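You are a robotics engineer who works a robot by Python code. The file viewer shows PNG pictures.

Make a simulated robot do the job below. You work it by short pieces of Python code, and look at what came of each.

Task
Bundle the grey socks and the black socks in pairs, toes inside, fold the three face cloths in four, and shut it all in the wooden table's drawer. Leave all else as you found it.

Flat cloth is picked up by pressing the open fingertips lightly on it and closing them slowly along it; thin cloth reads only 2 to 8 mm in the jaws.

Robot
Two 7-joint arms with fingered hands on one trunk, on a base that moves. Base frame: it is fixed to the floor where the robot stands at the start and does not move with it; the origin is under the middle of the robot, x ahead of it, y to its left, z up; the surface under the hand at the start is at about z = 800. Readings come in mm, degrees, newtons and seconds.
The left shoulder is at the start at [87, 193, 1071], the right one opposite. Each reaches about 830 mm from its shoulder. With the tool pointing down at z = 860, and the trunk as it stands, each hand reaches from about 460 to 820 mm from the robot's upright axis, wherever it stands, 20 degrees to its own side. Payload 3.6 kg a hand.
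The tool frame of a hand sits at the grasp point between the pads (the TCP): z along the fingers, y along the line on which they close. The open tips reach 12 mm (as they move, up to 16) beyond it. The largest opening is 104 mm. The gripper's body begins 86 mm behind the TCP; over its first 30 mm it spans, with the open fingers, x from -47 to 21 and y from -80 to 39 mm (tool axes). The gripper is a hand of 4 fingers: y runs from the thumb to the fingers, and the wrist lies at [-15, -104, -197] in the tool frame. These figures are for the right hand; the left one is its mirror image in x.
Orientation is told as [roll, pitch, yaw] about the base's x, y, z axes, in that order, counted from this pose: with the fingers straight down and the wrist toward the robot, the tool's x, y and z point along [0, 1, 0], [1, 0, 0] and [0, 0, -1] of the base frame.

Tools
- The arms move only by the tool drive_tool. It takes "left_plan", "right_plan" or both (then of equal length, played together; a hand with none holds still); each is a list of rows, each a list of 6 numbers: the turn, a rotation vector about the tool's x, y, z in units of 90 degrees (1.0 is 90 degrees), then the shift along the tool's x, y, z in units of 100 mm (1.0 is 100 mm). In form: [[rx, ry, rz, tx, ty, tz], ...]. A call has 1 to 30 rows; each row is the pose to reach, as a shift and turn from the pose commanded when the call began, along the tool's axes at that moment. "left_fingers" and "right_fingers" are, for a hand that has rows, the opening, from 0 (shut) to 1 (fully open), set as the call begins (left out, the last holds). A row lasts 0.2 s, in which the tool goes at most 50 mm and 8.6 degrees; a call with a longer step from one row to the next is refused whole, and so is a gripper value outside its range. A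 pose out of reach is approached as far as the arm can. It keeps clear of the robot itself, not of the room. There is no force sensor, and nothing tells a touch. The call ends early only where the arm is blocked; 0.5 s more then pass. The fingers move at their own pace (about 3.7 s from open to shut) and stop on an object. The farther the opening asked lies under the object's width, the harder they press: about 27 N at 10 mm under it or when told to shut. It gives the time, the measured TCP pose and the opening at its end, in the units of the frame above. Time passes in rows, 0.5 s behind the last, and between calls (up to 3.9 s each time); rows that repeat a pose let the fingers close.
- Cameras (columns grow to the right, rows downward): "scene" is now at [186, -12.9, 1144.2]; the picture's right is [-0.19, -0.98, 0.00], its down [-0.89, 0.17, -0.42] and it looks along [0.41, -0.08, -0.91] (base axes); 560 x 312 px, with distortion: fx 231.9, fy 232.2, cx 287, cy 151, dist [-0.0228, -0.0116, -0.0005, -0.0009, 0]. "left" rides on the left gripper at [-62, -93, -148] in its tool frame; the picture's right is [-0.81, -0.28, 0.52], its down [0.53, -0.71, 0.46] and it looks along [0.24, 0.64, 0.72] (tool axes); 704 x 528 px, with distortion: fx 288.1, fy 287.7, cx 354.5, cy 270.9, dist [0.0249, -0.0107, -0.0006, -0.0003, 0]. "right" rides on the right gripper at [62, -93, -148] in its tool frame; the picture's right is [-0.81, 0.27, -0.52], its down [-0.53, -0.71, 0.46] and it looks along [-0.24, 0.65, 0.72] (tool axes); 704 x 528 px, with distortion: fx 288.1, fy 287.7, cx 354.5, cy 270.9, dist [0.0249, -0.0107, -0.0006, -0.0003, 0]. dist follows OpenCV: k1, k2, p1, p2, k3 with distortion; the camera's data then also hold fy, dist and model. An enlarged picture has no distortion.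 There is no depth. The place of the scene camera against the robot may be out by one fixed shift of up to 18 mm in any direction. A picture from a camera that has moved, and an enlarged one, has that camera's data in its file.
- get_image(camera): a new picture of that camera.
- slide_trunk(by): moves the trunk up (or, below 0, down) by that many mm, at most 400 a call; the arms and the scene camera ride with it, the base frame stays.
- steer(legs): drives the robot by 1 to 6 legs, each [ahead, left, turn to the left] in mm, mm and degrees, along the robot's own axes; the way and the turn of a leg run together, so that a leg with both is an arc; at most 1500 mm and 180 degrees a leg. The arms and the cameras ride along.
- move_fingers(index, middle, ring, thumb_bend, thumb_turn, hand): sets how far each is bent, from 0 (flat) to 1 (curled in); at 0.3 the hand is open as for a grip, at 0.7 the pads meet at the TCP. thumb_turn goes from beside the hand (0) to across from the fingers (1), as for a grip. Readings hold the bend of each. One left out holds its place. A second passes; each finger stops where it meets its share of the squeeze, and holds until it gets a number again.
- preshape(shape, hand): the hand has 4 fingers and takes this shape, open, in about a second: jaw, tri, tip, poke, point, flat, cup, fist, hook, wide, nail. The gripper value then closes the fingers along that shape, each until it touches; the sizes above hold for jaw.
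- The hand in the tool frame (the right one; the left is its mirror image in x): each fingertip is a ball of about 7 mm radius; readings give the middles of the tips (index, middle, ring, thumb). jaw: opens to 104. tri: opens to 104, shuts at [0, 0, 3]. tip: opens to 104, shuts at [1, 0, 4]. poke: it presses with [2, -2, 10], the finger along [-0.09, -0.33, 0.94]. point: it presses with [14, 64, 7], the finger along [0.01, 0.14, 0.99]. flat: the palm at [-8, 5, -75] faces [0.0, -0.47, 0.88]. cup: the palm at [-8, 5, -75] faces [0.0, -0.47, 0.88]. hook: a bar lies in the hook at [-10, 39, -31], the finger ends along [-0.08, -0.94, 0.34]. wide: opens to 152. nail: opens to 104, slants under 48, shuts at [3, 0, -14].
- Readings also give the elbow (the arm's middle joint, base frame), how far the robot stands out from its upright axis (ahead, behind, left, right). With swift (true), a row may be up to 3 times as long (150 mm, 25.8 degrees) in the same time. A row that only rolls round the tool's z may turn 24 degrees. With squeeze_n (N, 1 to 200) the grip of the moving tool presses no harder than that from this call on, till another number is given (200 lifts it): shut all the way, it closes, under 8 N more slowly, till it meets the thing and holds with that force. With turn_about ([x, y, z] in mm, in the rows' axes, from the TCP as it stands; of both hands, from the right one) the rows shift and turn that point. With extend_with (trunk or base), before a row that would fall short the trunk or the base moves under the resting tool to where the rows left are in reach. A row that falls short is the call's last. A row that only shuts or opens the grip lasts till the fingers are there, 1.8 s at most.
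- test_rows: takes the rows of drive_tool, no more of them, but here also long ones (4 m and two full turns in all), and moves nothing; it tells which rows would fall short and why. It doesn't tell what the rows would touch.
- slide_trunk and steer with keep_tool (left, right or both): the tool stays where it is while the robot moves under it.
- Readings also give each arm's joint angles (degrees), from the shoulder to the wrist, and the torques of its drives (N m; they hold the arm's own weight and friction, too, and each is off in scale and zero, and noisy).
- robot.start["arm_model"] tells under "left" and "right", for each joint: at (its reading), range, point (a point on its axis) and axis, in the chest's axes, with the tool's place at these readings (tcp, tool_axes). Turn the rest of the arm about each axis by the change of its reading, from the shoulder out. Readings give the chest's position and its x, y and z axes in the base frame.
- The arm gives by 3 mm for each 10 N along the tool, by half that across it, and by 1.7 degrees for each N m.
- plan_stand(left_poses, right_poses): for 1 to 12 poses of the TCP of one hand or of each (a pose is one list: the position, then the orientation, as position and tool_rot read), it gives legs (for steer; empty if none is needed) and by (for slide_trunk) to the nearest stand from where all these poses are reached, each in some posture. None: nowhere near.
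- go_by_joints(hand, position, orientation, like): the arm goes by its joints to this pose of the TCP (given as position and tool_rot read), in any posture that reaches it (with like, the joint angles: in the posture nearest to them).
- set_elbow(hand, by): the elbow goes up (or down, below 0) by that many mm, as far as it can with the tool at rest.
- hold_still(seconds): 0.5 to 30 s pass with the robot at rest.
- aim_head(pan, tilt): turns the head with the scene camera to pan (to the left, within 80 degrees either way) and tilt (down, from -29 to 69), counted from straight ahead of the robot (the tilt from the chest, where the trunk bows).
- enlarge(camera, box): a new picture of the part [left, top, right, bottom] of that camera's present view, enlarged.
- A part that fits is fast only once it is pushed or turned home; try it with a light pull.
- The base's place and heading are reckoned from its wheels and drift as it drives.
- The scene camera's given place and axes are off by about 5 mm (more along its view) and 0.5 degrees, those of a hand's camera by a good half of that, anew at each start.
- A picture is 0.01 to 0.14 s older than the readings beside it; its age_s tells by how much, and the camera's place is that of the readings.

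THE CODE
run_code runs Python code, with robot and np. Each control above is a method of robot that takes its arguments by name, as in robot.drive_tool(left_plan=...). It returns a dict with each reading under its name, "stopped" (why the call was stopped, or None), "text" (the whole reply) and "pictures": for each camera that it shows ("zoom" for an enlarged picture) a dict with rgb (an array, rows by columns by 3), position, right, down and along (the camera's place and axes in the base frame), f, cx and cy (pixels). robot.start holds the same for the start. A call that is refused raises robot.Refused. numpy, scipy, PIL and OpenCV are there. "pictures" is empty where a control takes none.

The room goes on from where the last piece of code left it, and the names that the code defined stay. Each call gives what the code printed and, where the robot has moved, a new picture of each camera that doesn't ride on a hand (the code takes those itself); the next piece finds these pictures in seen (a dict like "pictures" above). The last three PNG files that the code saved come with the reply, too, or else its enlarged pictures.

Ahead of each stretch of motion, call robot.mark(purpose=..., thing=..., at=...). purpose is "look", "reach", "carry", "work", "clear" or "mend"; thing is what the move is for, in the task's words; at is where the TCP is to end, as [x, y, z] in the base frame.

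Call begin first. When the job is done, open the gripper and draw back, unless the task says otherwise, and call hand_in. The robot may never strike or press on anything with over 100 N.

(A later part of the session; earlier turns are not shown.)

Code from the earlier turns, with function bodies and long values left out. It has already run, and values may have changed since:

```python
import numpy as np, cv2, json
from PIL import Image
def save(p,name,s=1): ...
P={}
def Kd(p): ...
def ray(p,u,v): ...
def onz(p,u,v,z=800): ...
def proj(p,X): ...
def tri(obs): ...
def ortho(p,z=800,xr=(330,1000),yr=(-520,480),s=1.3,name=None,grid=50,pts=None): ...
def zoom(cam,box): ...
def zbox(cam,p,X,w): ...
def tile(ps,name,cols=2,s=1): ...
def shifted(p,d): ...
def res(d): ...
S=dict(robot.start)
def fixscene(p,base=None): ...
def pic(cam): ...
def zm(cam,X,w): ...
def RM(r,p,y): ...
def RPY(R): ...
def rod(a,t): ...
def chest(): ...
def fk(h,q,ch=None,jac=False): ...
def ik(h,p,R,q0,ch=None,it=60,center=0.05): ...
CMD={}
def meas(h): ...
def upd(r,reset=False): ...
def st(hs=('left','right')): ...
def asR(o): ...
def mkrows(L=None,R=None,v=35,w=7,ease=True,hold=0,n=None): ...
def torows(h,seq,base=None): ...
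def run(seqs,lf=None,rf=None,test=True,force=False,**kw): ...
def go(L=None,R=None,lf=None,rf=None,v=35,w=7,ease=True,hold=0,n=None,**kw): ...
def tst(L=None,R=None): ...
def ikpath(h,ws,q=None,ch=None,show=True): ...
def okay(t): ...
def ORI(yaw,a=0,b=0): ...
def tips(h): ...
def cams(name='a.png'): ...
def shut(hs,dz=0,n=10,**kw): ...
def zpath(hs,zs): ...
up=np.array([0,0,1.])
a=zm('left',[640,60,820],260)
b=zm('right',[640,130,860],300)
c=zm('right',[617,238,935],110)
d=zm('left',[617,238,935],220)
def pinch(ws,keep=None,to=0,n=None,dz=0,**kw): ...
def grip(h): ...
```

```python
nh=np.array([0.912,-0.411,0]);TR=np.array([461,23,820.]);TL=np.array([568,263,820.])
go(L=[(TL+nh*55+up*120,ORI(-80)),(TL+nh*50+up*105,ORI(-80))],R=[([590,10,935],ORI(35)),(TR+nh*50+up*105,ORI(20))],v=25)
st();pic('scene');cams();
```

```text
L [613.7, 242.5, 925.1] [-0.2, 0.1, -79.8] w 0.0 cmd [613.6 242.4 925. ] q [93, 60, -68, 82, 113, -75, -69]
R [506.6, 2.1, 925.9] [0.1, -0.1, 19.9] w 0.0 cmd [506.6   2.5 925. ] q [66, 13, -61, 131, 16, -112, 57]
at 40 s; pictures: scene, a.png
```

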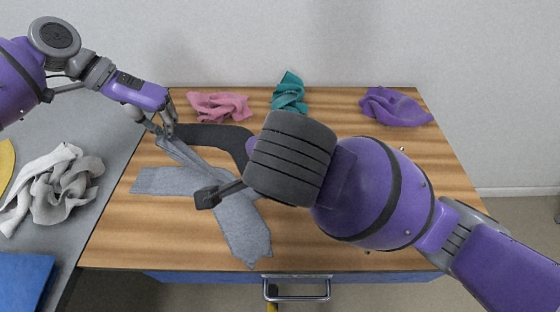

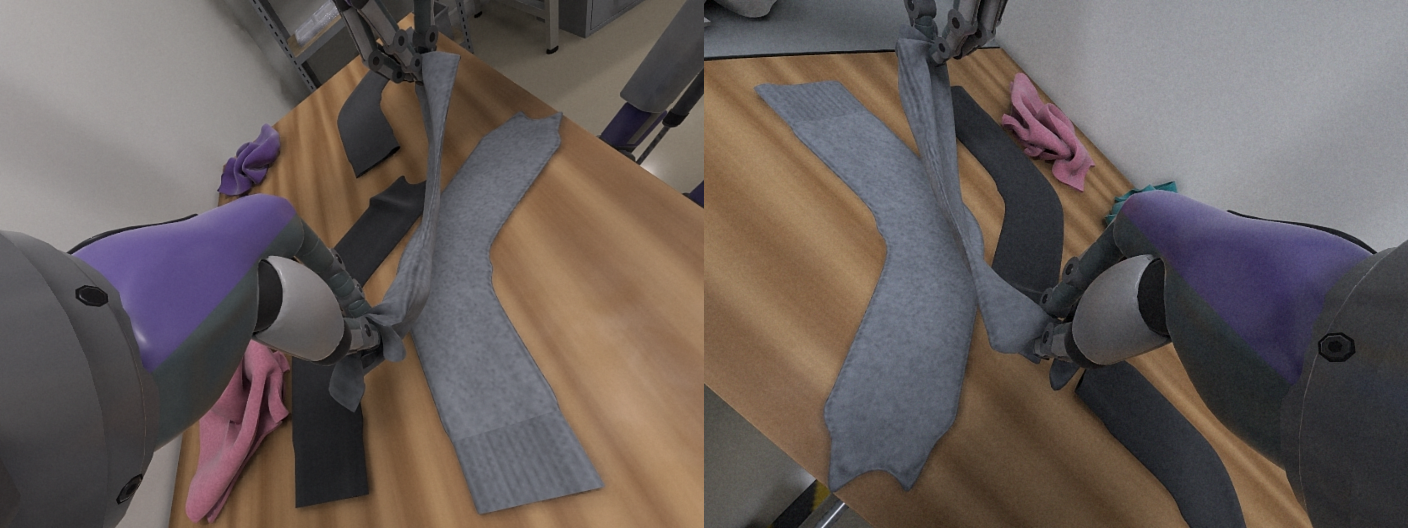

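```python
arc=[(90,95),(88,70),(60,42),(25,16),(0,0)]
go(L=[(TL+nh*a+up*b,ORI(-82)) for a,b in arc],R=[(TR+nh*a+up*b,ORI(22)) for a,b in arc],v=18)
st();pic('scene');cams();
```

```text
L [568.2, 262.9, 820.2] [-0.1, -0.2, -81.8] w 0.0 cmd [568. 263. 820.] q [80, 63, -70, 82, 114, -66, -82]
R [461.3, 22.9, 819.9] [-0.1, 0.1, 22.1] w 0.0 cmd [461.  23. 820.] q [55, 16, -74, 125, 0, -98, 60]
at 43 s; pictures: scene, a.png
```

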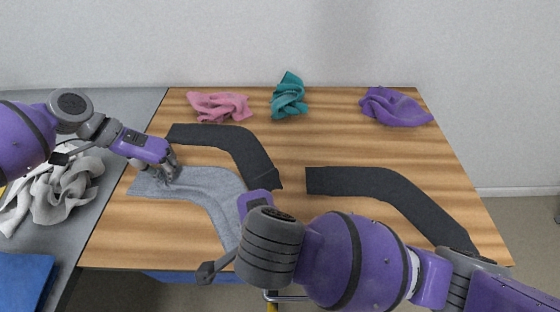

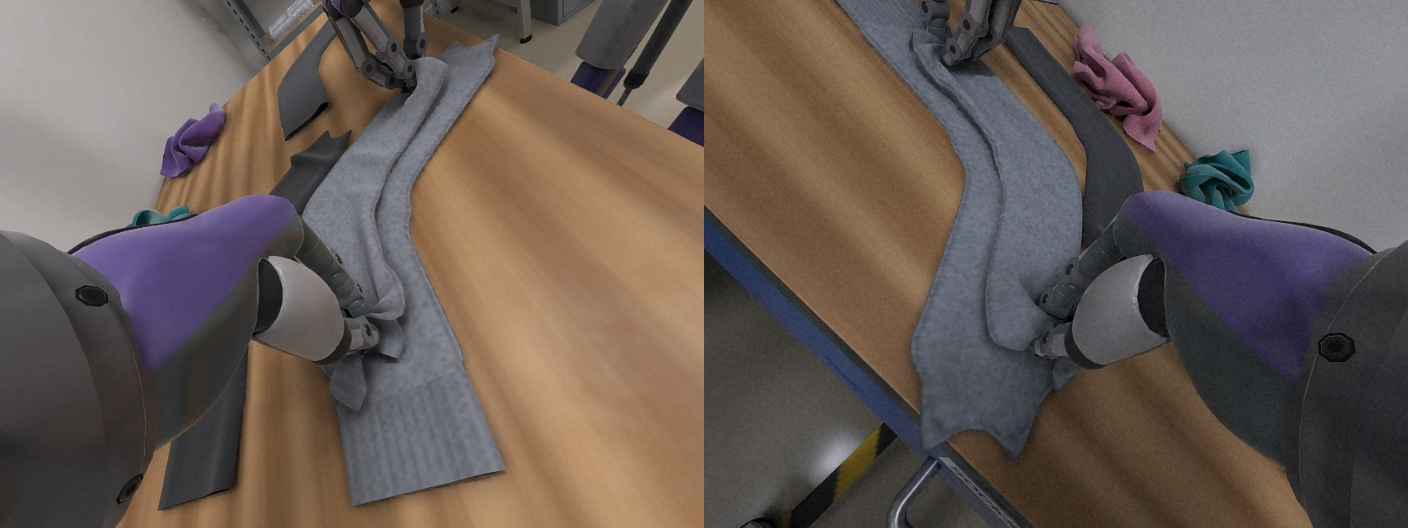

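```python
def letgo(ws,keep=None,dz=0,pre=None,post=None,w0=0,**kw):
    keep=keep or {}
    n=int(np.ceil((max(ws.values())-w0)/5.6))+1;seq={}
    for h,w in ws.items():
        p,R=CMD[h];d=R[:,1].copy();d[2]=0;d/=np.linalg.norm(d)
        seq[h]=[(p-d*keep.get(h,0)*min(w-w0,5.6*(k+1))/2+up*dz*(k+1)/n,R) for k in range(n)]
    if post:
        old=dict(CMD)
        for h in seq:CMD[h]=seq[h][-1]
        s2=mkrows(**post);CMD.update(old)
        m=len(next(iter(s2.values())))
        for h in set(seq)|set(s2):
            a=seq.get(h,[CMD[h]]*n);seq[h]=a+s2.get(h,[a[-1]]*m)
    return run(seq,lf=ws.get('left'),rf=ws.get('right'),**kw)
go(L=[(TL+np.array([-14,6,-2]),ORI(-85))],R=[(TR+np.array([-13,8,-2]),ORI(26))],v=12)
robot.mark(purpose="clear", thing="grey socks", at=[430,10,880])
letgo({'left':56,'right':50},keep={'left':1,'right':1},post=dict(L=[([552,305,850],ORI(-85)),([560,310,900],ORI(-80))],R=[([428,18,850],ORI(28)),([440,0,895],ORI(36))],v=20))
st();pic('scene');cams();
ortho(P['left'],z=808,xr=(350,680),yr=(-60,400),s=1.6,name='o2.png')
```

```text
L [560.5, 310.1, 899.5] [0.1, -0.1, -80.0] w 57.1 cmd [560. 310. 900.] q [86, 71, -66, 83, 118, -75, -80]
R [440.2, -0.7, 895.5] [-0.1, -0.3, 36.1] w 49.8 cmd [440.  -0. 895.] q [60, 19, -67, 140, 14, -104, 49]
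at 48 s; pictures: scene, a.png, o2.png
```

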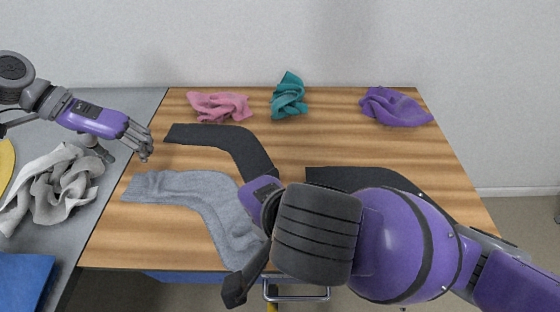

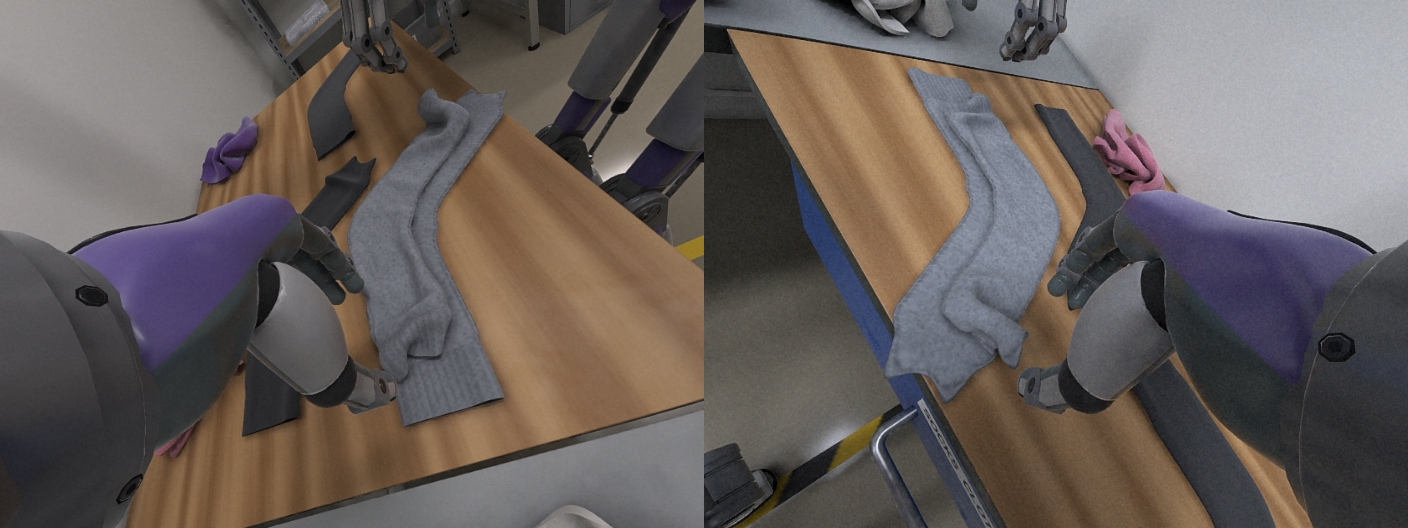

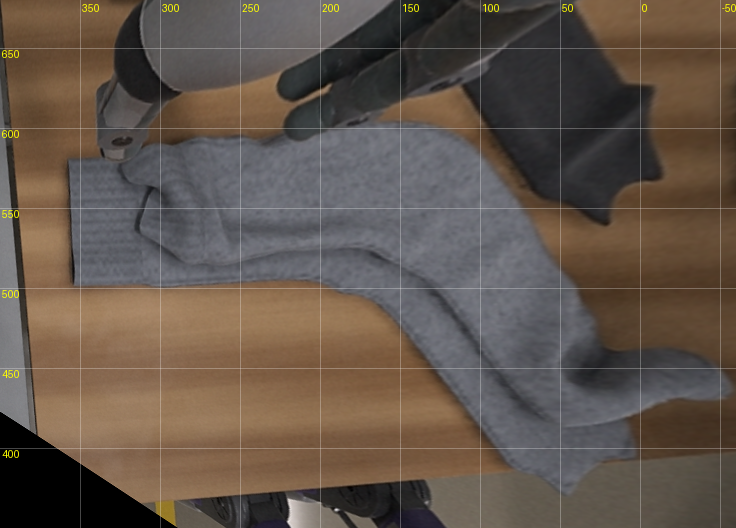

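```python
a=zm('left',[430,20,815],150);b=zm('right',[430,20,815],240);c=zm('left',[550,290,812],200);d=zm('right',[550,290,812],130)
tile([a,b,c,d],'a.png')
ortho(P['right'],z=808,xr=(350,680),yr=(-60,400),s=1.6,name='o2.png')
```

```text
at 48 s; pictures: a.png, o2.png
```

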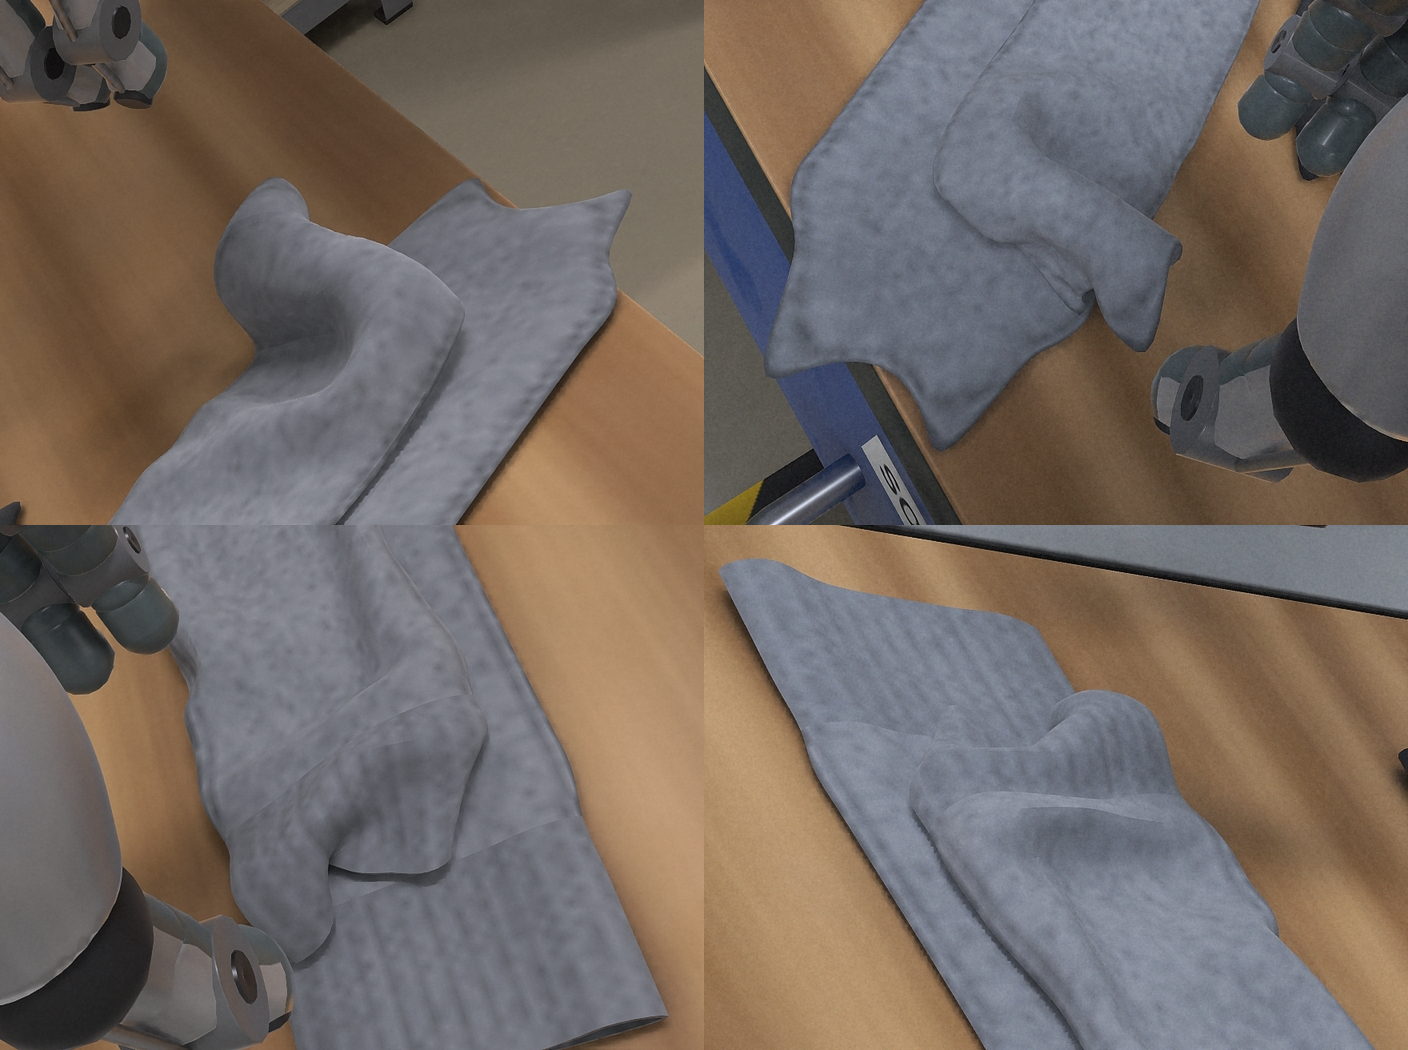

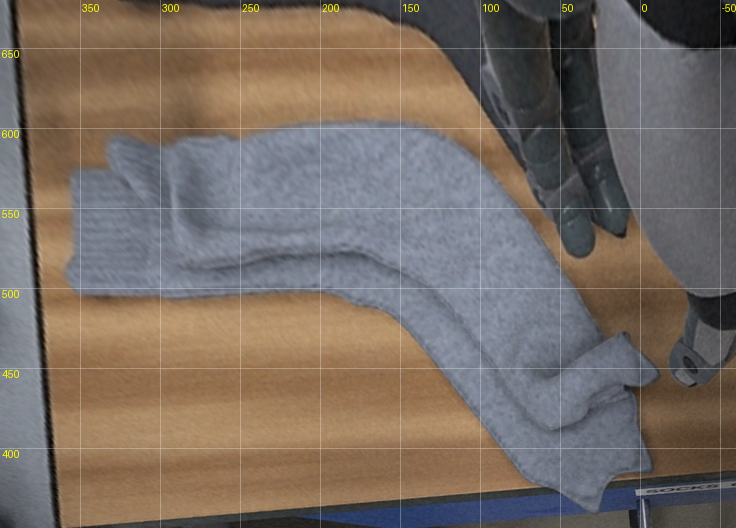

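```python
ikpath('right',[([431,48,812],ORI(35,-2)),([490,80,880],ORI(40,10)),([548,140,835],ORI(55,25))])
robot.mark(purpose="reach", thing="toes of the grey socks", at=[431,48,812])
go(R=[([431,44,860],ORI(35,-2)),([431,48,830],ORI(35,-2)),([431,48,811],ORI(35,-2))],rf=62,v=16)
grip('right')
pinch({'right':62},keep={'right':0.6},squeeze_n=20)
grip('right')
robot.mark(purpose="work", thing="roll of the grey socks", at=[548,140,835])
go(R=[([455,65,865],ORI(36,3))],v=18)
grip('right')
pic('left');pic('right');tile([zm('left',[455,65,840],200),zm('right',[455,65,850],300)],'a.png')
```

```text
r [431, 48, 812] [0.0, -2.0, 35.0] err 0 margin 18 [50, 15, -75, 126, -2, -90, 49] elbow [339.0, -301.0, 908.0]
r [490, 80, 880] [0.0, 10.0, 40.0] err 0 margin 23 [84, 9, -78, 112, 38, -92, 57] elbow [473.0, -256.0, 1024.0]
r [548, 140, 835] [-0.0, 25.0, 55.0] err 0 margin 14 [93, -9, -84, 68, 60, -79, 26] elbow [479.0, -157.0, 1072.0]
right w 60.1 gap i/m [62.4 63.7] [[6.7, 37.1, 3.9], [-10.2, 38.0, 4.5], [-27.4, 37.3, -0.1], [0.2, -39.0, 3.1]] z 813.0 cmd z 811.0
right w 0.0 gap i/m [5.2 6.3] [[6.9, 5.7, 4.1], [-11.1, 4.0, 4.3], [-27.8, 0.2, 0.7], [0.7, -12.5, 3.6]] z 814.1 cmd z 811.0
right w 0.0 gap i/m [3.1 3.9] [[6.9, 5.7, 4.1], [-11.1, 4.0, 4.3], [-27.8, 0.2, 0.7], [0.0, -9.9, 2.7]] z 865.2 cmd z 865.0
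at 56 s; pictures: scene, a.png
```

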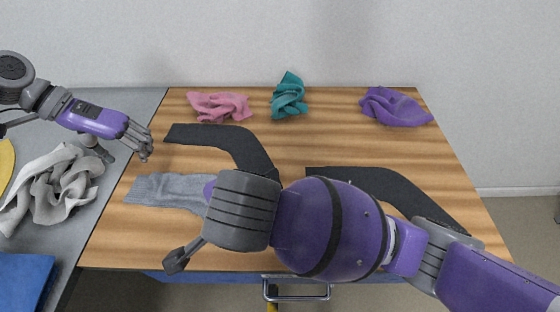

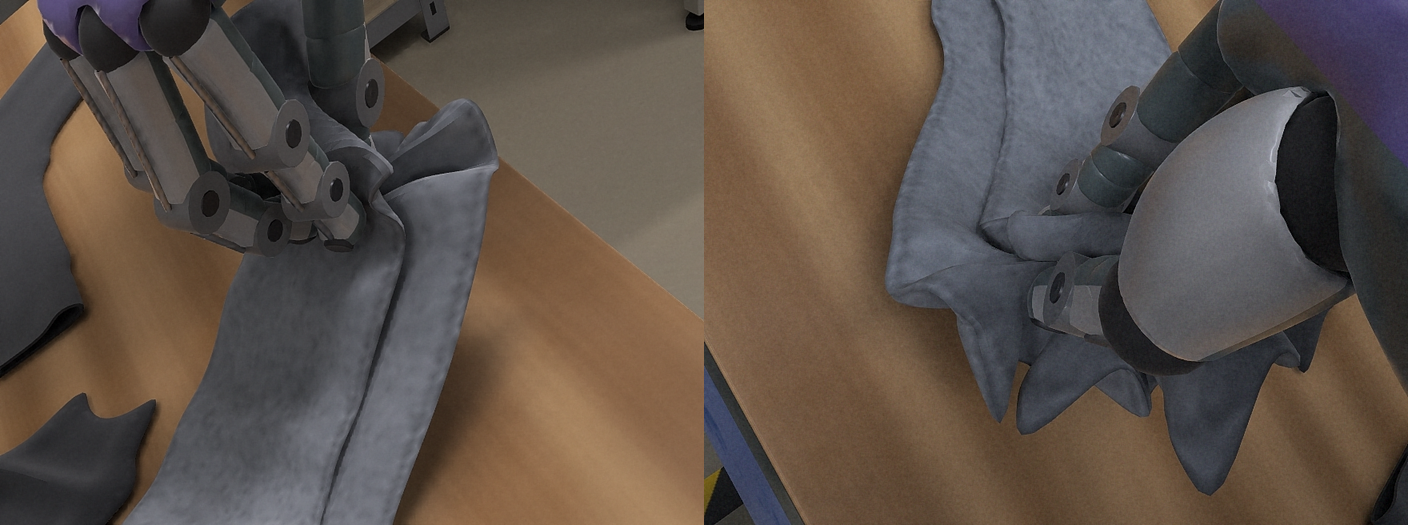

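```python
go(R=[([490,88,880],ORI(42,8)),([528,118,860],ORI(48,15)),([545,138,833],ORI(52,20))],v=18)
pic('left');pic('right');tile([zm('left',[520,120,820],260),P['right']],'a.png')
```

```text
at 58 s; pictures: scene, a.png
```

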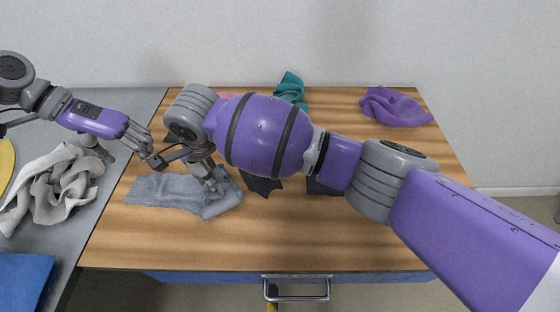

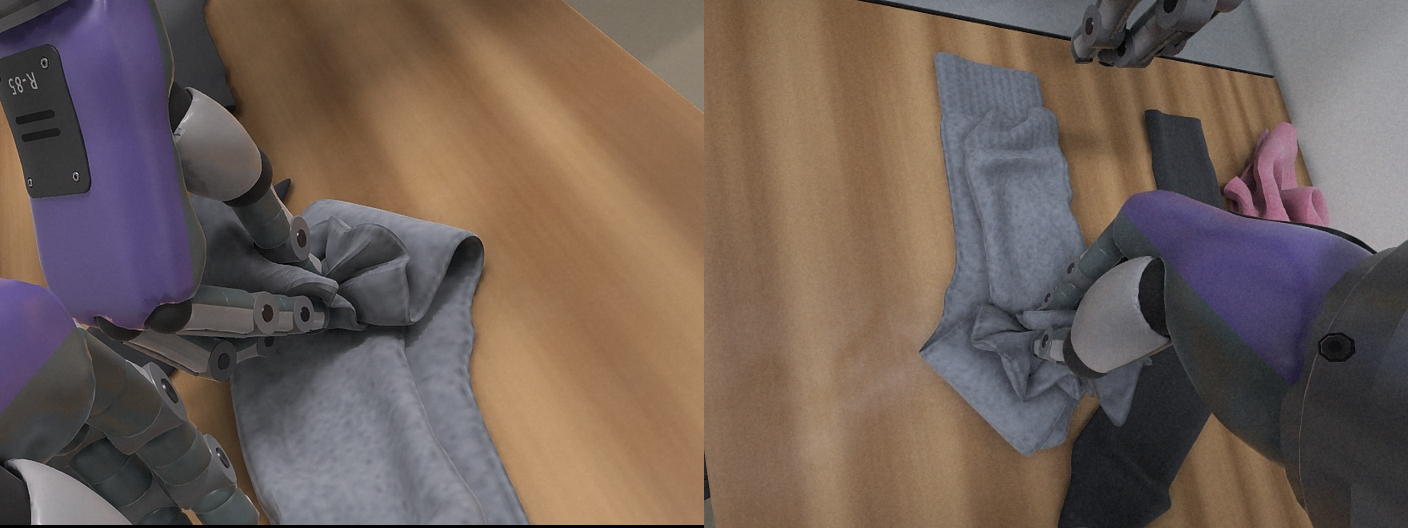

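```python
go(R=[([534,152,829],ORI(62,18))],v=14)
robot.mark(purpose="clear", thing="roll of the grey socks", at=[500,70,900])
letgo({'right':34},dz=4,post=dict(R=[([530,146,880],ORI(60,12)),([505,70,905],ORI(55,-10))],v=25))
pic('left');pic('right');tile([zm('left',[520,130,820],240),P['right']],'a.png')
tile([ortho(P['left'],z=815,xr=(420,660),yr=(20,380),s=1.9),ortho(P['right'],z=815,xr=(420,660),yr=(20,380),s=1.9)],'b.png')
```

```text
at 64 s; pictures: scene, a.png, b.png
```

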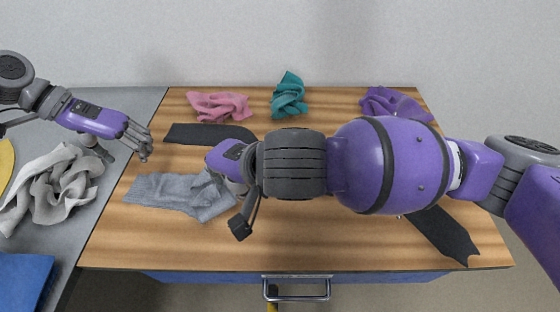

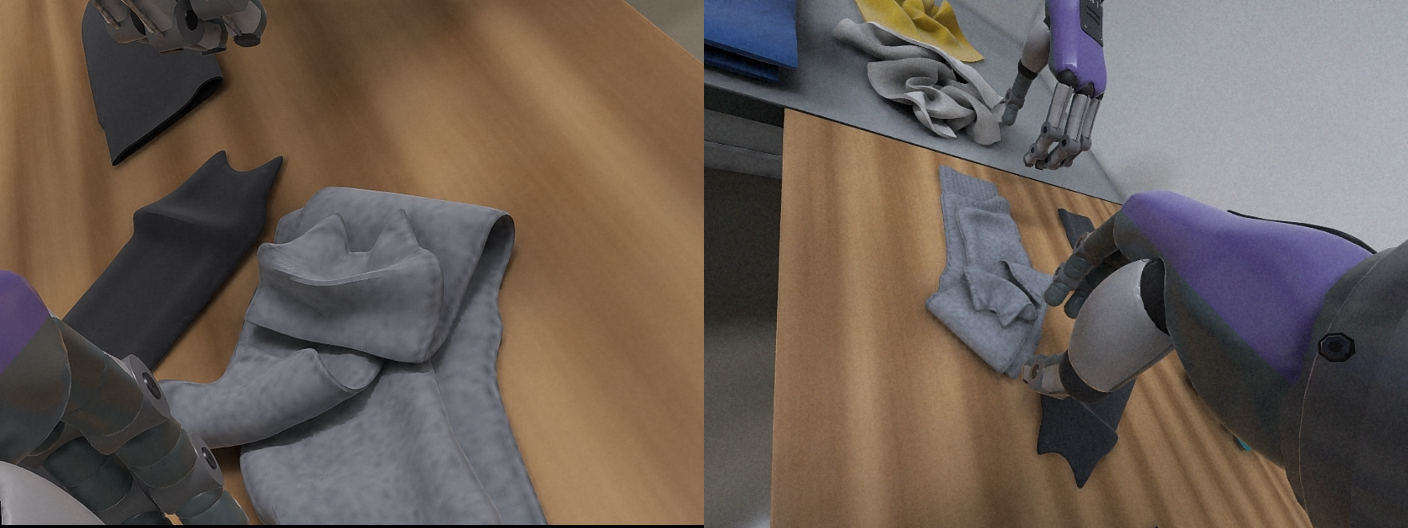

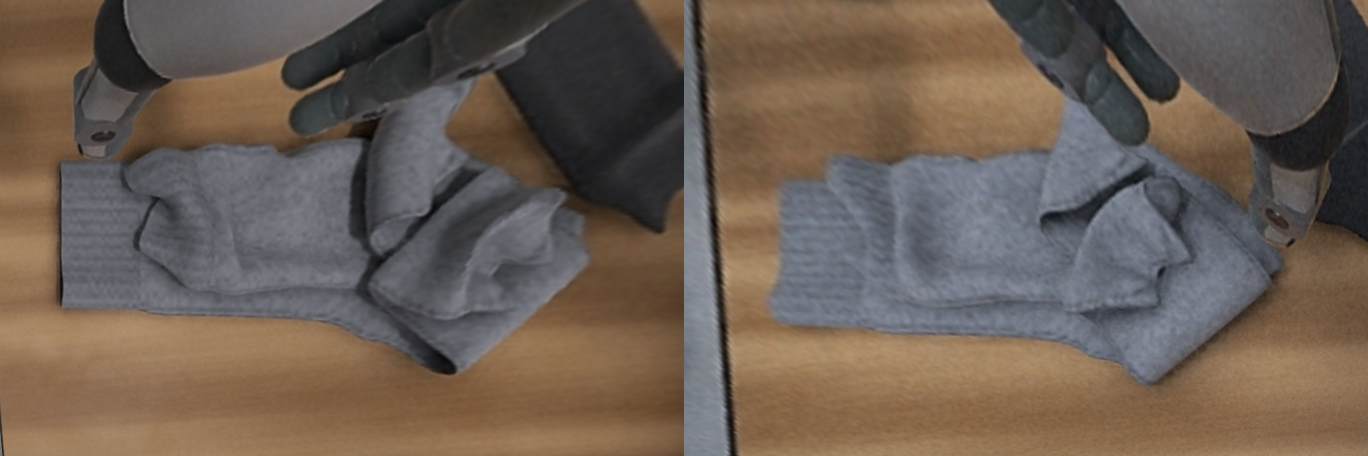

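```python
pic('scene');a=zm('scene',[560,160,815],110);b=zm('right',[570,160,815],130);c=zm('left',[590,160,815],170)
tile([a,b,c],'a.png')
```

```text
at 64 s; pictures: a.png
```

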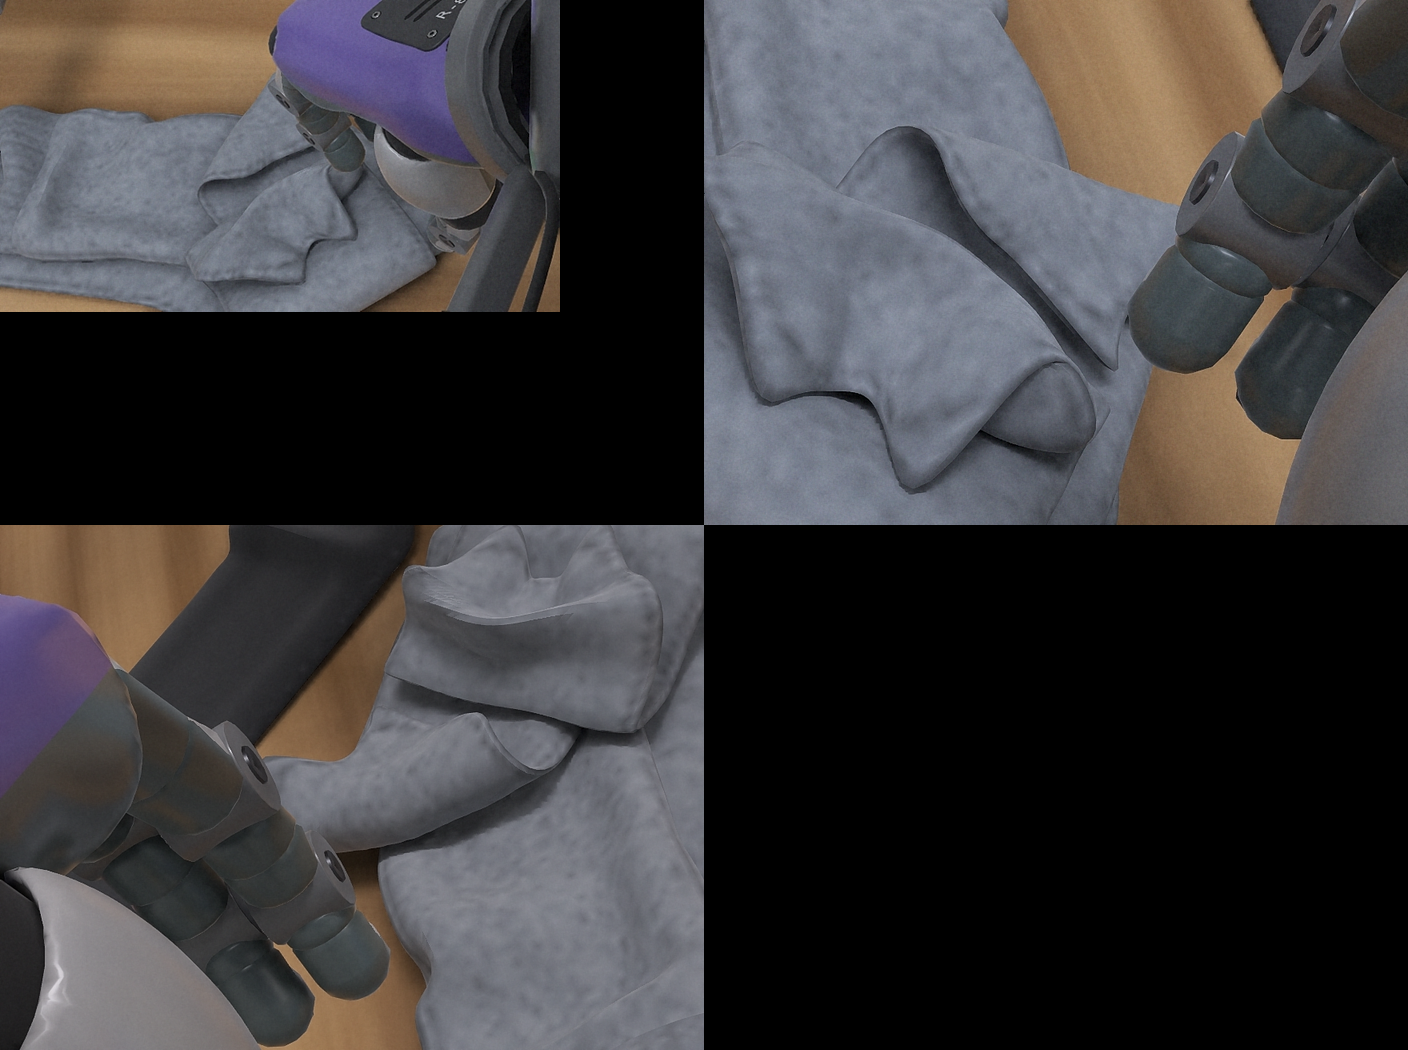

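```python
print(tri([(a,199,189),(b,211,128),(c,530,245)]),tri([(a,275,72),(c,270,233)]),tri([(a,321,150),(b,411,369)]))
robot.mark(purpose="mend", thing="upper grey toe", at=[606,160,813])
go(L=[([600,200,890],ORI(-82)),([608,162,850],ORI(-85))],R=[([480,35,905],ORI(48,-14)),([460,15,900],ORI(45,-18))],lf=52,v=28)
pic('left');pic('right');tile([zm('left',[600,160,815],240),zm('right',[590,160,815],160)],'a.png')
ortho(P['left'],z=812,xr=(480,680),yr=(60,260),s=2.5,name='o2.png',pts=list(tips('left')))
```

```text
(array([538.19332178, 189.05851757, 821.07700163]), [1.9, 2.6, 1.1]) (array([594.79834766, 166.29037529, 843.55940345]), [4.5, 4.5]) (array([560.0066379 , 131.95528343, 830.30606702]), [6.1, 6.1])
at 66 s; pictures: scene, a.png, o2.png
```

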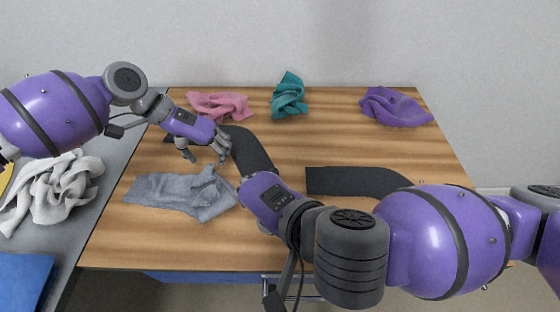

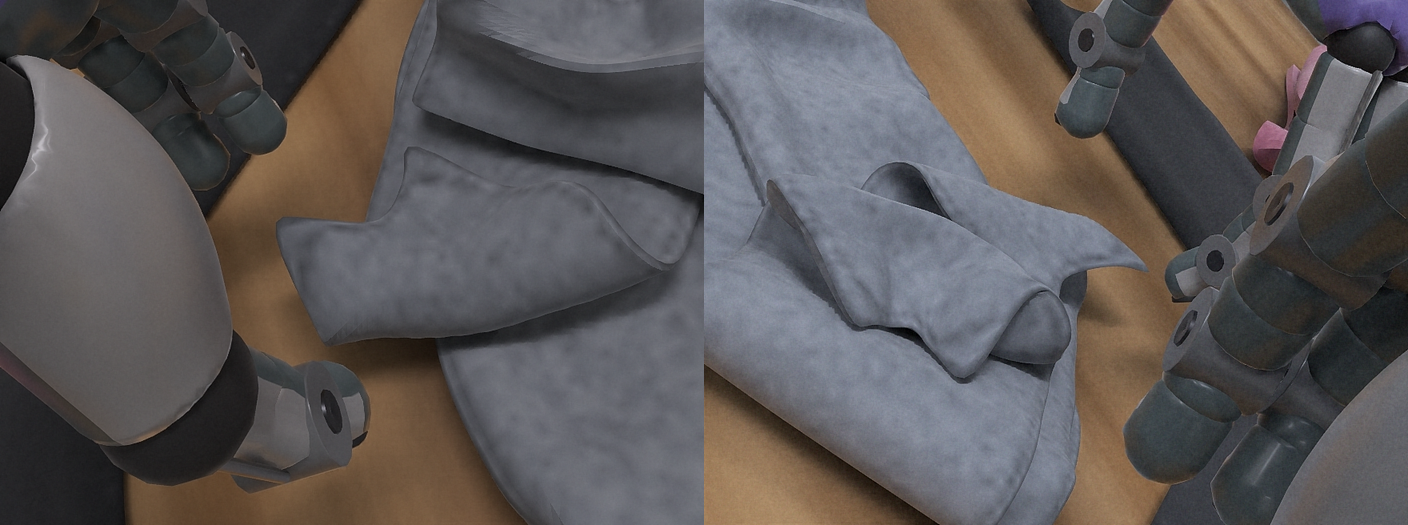

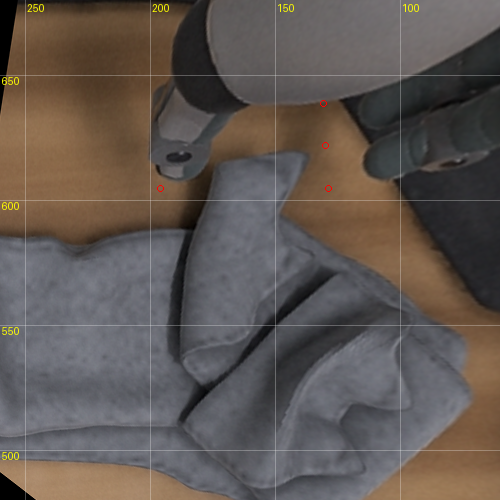

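```python
a=zm('left',[600,160,815],240);b=zm('right',[590,160,815],160)
print(tri([(a,278,220),(b,442,269)]),tri([(a,328,344),(b,381,217)]),tri([(a,672,266),(b,160,185)]))
```

```text
(array([610.4879504 , 147.08993316, 827.86381188]), [0.8, 0.8]) (array([609.9168624 , 177.46809584, 819.35581848]), [0.6, 0.6]) (array([534.8493301 , 188.74874795, 812.65728591]), [1.0, 1.0])
at 66 s; pictures: 138_zoom.png, 139_zoom.png
```

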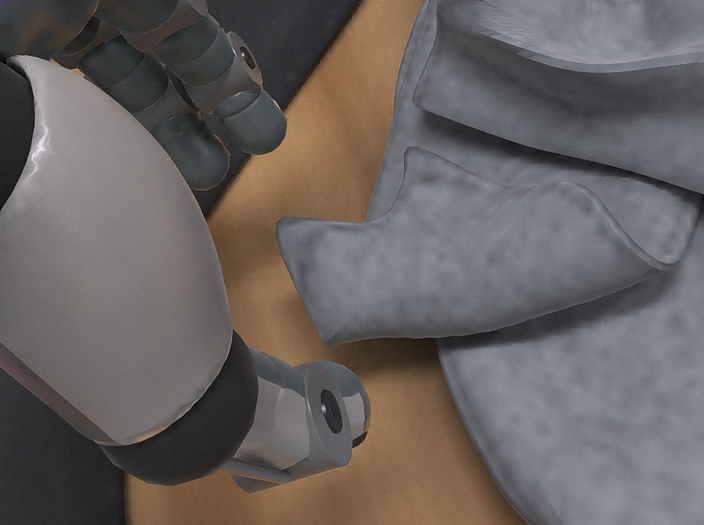

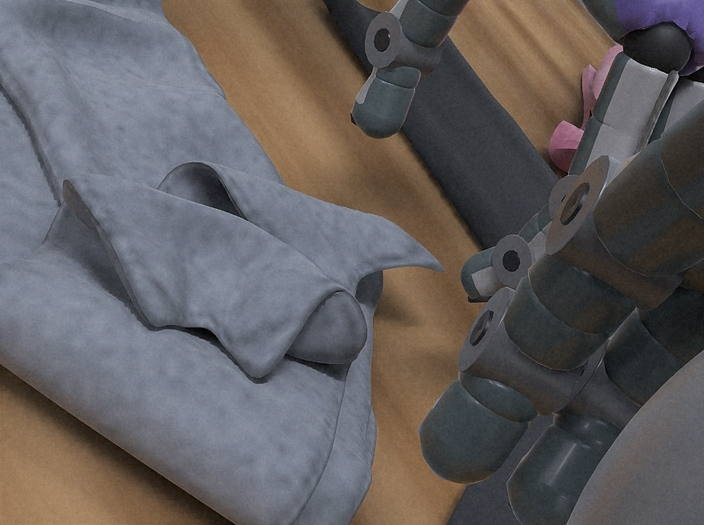

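```python
def nopic(): Image.new('RGB',(8,8)).save('n.png')
go(L=[([598,163,835],ORI(-85)),([597,163,820],ORI(-85))],v=14)
pinch({'left':52},squeeze_n=15);grip('left')
go(L=[([582,170,848],ORI(-85)),([555,180,848],ORI(-85)),([540,184,828],ORI(-85))],v=14)
letgo({'left':34},dz=3,post=dict(L=[([541,190,880],ORI(-85)),([555,290,900],ORI(-82))],v=28))
pic('left');pic('right');a=zm('left',[540,150,815],240);b=zm('right',[540,140,815],200);tile([a,b],'a.png')
```

```text
left w 0.0 gap i/m [-1.9  0.6] [[-3.5, 2.4, 3.6], [10.3, 1.2, 4.5], [27.8, 0.1, 0.2], [0.0, -9.2, 3.9]] z 820.3 cmd z 820.0
at 77 s; pictures: scene, a.png
```

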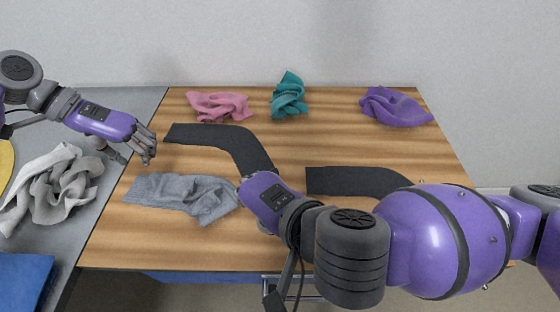

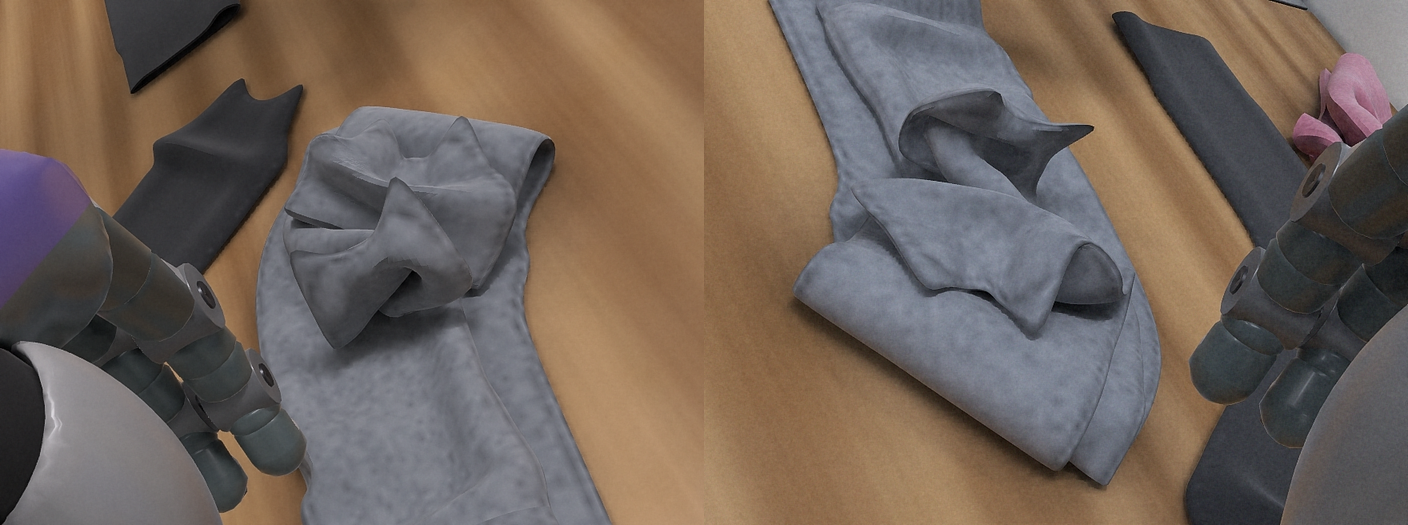

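```python
print(tri([(a,358,108),(b,356,470)]),tri([(a,553,143),(b,91,290)]),tri([(a,397,177),(b,390,127)]),tri([(a,462,117),(b,222,282)]))
ikpath('right',[([498,112,815],ORI(42,-8)),([520,160,900],ORI(55,5)),([540,230,885],ORI(65,15)),([540,262,835],ORI(68,22))])
tst(R=[([498,112,815],ORI(42,-8)),([520,160,900],ORI(55,5)),([540,230,885],ORI(65,15)),([540,262,835],ORI(68,22))])
ortho(P['right'],z=812,xr=(420,660),yr=(20,380),s=2,name='o2.png')
```

```text
(array([513.18065598,  67.29412328, 809.63029919]), [5.7, 5.7]) (array([455.08135471, 136.65003384, 806.60850843]), [1.8, 1.8]) (array([517.29408358, 155.18368963, 860.14491343]), [13.3, 13.3]) (array([479.4681703 , 122.32398462, 826.94565244]), [1.6, 1.6])
r [498, 112, 815] [-0.0, -8.0, 42.0] err 0 margin 33 [69, 11, -83, 111, 8, -75, 55] elbow [419.0, -274.0, 958.0]
r [520, 160, 900] [-0.0, 5.0, 55.0] err 0 margin 23 [92, 0, -81, 96, 45, -77, 42] elbow [489.0, -206.0, 1063.0]
r [540, 230, 885] [0.0, 15.0, 65.0] err 0 margin 3 [99, -20, -83, 59, 62, -71, 18] elbow [465.0, -103.0, 1103.0]
r [540, 262, 835] [0.0, 22.0, 68.0] err 189 margin 1 [96, -22, -86, 26, 67, -68, 0] elbow [455.0, -94.0, 1091.0]
right hand would fall short: row 4 (row 4: joint 2 at its end (1 is at the shoulder); short by 45.0 mm and 6.0 degrees; no clear posture reaches the last pose from here; it does with the base 71.0 mm ahead and 71.0 to the left; it does with the tool turned by [28.0, -11.0, 0.0] degrees about the base axes; with extend_with the robot looks for a place from which the rows are in reach)
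right fingertips at the last pose, as now bent (base frame): [[542.0, 283.0, 822.0], [558.0, 277.0, 822.0], [574.0, 272.0, 826.0], [531.0, 239.0, 842.0]]
at 77 s; pictures: scene, o2.png
```

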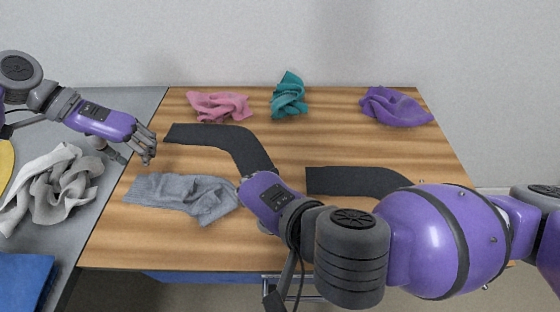

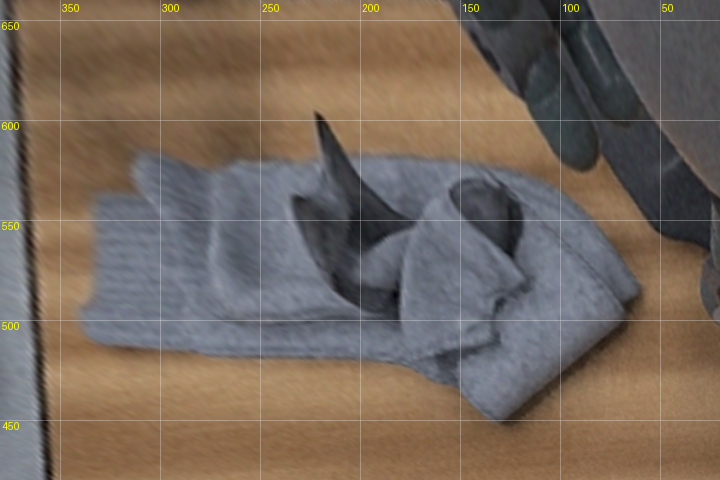

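```python
W=[([489,105,860],ORI(-135,8)),([489,105,813],ORI(-135,8)),([515,150,895],ORI(-122,0)),([532,215,895],ORI(-110,-10)),([535,255,835],ORI(-102,-20))]
ikpath('left',W);tst(L=W);nopic()
```

```text
l [489, 105, 860] [0.0, 8.0, -135.0] err 0 margin 31 [90, 50, -77, 109, 100, -84, -84] elbow [359.0, 362.0, 1092.0]
l [489, 105, 813] [0.0, 8.0, -135.0] err 0 margin 34 [84, 48, -79, 105, 95, -81, -88] elbow [356.0, 355.0, 1070.0]
l [515, 150, 895] [0.0, 0.0, -122.0] err 0 margin 28 [88, 56, -69, 100, 111, -87, -86] elbow [336.0, 382.0, 1101.0]
l [532, 215, 895] [0.0, -10.0, -110.0] err 0 margin 24 [79, 59, -57, 85, 119, -91, -94] elbow [309.0, 393.0, 1089.0]
l [535, 255, 835] [0.0, -20.0, -102.0] err 0 margin 18 [66, 53, -43, 65, 118, -97, -106] elbow [303.0, 374.0, 1043.0]
every row is in reach
left fingertips at the last pose, as now bent (base frame): [[524.0, 233.0, 839.0], [541.0, 229.0, 839.0], [557.0, 227.0, 842.0], [539.0, 277.0, 823.0]]
at 77 s; pictures: scene, n.png
```

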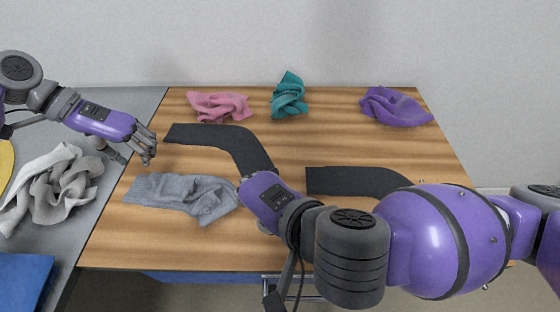

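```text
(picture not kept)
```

```python
robot.mark(purpose="reach", thing="roll of the grey socks", at=[491,107,815])
o=ORI(-138,7)
go(L=[([520,190,905],ORI(-115,4)),([491,108,875],o),([491,107,815],o)],R=[([490,-70,915],ORI(52,-10)),([510,-130,915],ORI(58,-8)),([510,-130,915],ORI(58,-8))],lf=42,v=26)
grip('left')
pinch({'left':42},keep={'left':-0.8},dz=-1.5,squeeze_n=20);grip('left')
robot.mark(purpose="work", thing="roll of the grey socks", at=[535,255,835])
go(L=[([505,125,850],ORI(-134,4)),([517,155,880],ORI(-124,0))],v=18);grip('left')
pic('left');pic('right');a=zm('left',[520,150,850],330);b=zm('right',[520,150,840],170);tile([a,b],'a.png')
```

```text
TEST: right hand would fall short: row 3, 4 (row 3: joint 4 at its end (1 is at the shoulder); short by 10.0 mm and 1.0 degrees; another posture of the arm reaches the last pose; with extend_with the robot looks for a place from which the rows are in reach)
left fingertips at the last pose, as now bent (base frame): [[469.0, 96.0, 808.0], [481.0, 83.0, 808.0], [492.0, 71.0, 811.0], [510.0, 124.0, 815.0]]
right fingertips at the last pose, as now bent (base frame): [[518.0, -106.0, 915.0], [532.0, -115.0, 915.0], [546.0, -125.0, 919.0], [497.0, -152.0, 909.0]]
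Traceback (most recent call last):
  File "code35", line 4, in <module>
    go(L=[([520,190,905],ORI(-115,4)),([491,108,875],o),([491,107,815],o)],R=[([490,-70,915],ORI(52,-10)),([510,-130,915],ORI(58,-8)),([510,-130,915],ORI(58,-8))],lf=42,v=26)
    ~~^^^^^^^^^^^^^^^^^^^^^^^^^^^^^^^^^^^^^^^^^^^^^^^^^^^^^^^^^^^^^^^^^^^^^^^^^^^^^^^^^^^^^^^^^^^^^^^^^^^^^^^^^^^^^^^^^^^^^^^^^^^^^^^^^^^^^^^^^^^^^^^^^^^^^^^^^^^^^^^^^^^^^^^^
  File "code11", line 51, in go
    return run(mkrows(L,R,v,w,ease,hold,n),lf,rf,**kw)
  File "code11", line 40, in run
    print('TEST:',t['text']);raise RuntimeError('unreachable')
                             ^^^^^^^^^^^^^^^^^^^^^^^^^^^^^^^^^
RuntimeError: unreachable
at 77 s; pictures: scene
```

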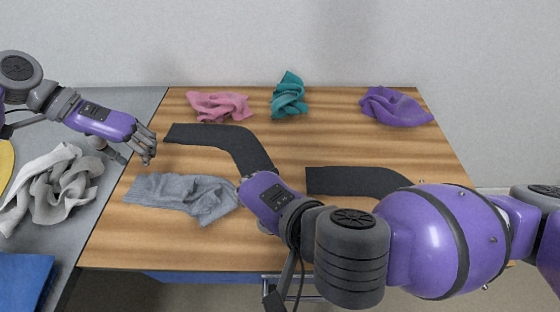

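```python
robot.mark(purpose="reach", thing="roll of the grey socks", at=[491,107,815])
o=ORI(-138,7)
go(L=[([520,190,905],ORI(-115,4)),([491,108,875],o),([491,107,815],o)],R=[([530,-60,910],ORI(55,-6)),([565,-120,910],ORI(65,0)),([565,-120,910],ORI(65,0))],lf=42,v=26)
grip('left')
pinch({'left':42},keep={'left':-0.8},dz=-1.5,squeeze_n=20);grip('left')
robot.mark(purpose="work", thing="roll of the grey socks", at=[535,255,835])
go(L=[([505,125,850],ORI(-134,4)),([517,155,880],ORI(-124,0))],v=18);grip('left')
pic('left');pic('right');a=zm('left',[520,150,850],330);b=zm('right',[520,150,840],170);tile([a,b],'a.png')
```

```text
left w 40.6 gap i/m [43.7 43.6] [[-6.1, 28.3, 3.5], [10.5, 27.7, 4.2], [28.3, 28.4, 0.8], [0.7, -29.0, 3.1]] z 816.6 cmd z 815.0
left w 0.0 gap i/m [2.3 6.3] [[-6.5, 3.3, 3.7], [12.2, 3.2, 3.4], [27.7, 0.1, 0.0], [-1.2, -12.1, 3.4]] z 817.5 cmd z 813.5
left w 0.0 gap i/m [1.2 4.3] [[-6.5, 3.3, 3.7], [10.5, 4.0, 4.2], [27.7, 0.1, 0.0], [-0.5, -10.6, 3.1]] z 880.4 cmd z 880.0
at 84 s; pictures: scene, a.png
```

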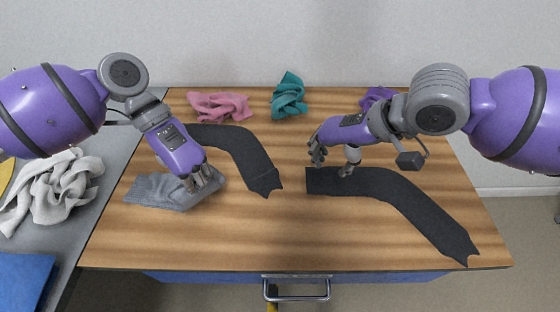

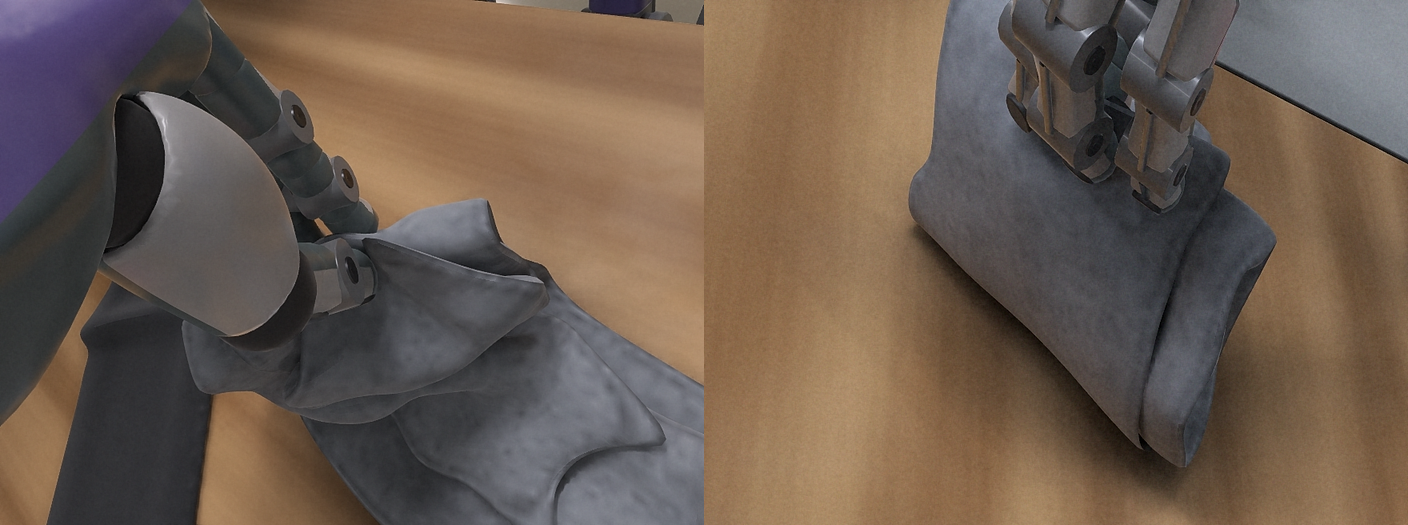

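```python
go(L=[([526,200,888],ORI(-112,-8)),([529,238,868],ORI(-103,-15)),([529,254,838],ORI(-98,-20))],v=16);grip('left')
pic('left');pic('right');a=zm('left',[530,250,830],330);b=zm('right',[530,210,825],130);pic('scene');c=zm('scene',[530,230,820],130);tile([a,b,c],'a.png')
```

```text
left w 0.0 gap i/m [0.8 2.1] [[-6.5, 3.3, 3.7], [9.7, 3.4, 5.1], [27.7, 0.1, 0.0], [0.6, -9.7, 3.0]] z 838.2 cmd z 838.0
at 87 s; pictures: scene, a.png
```

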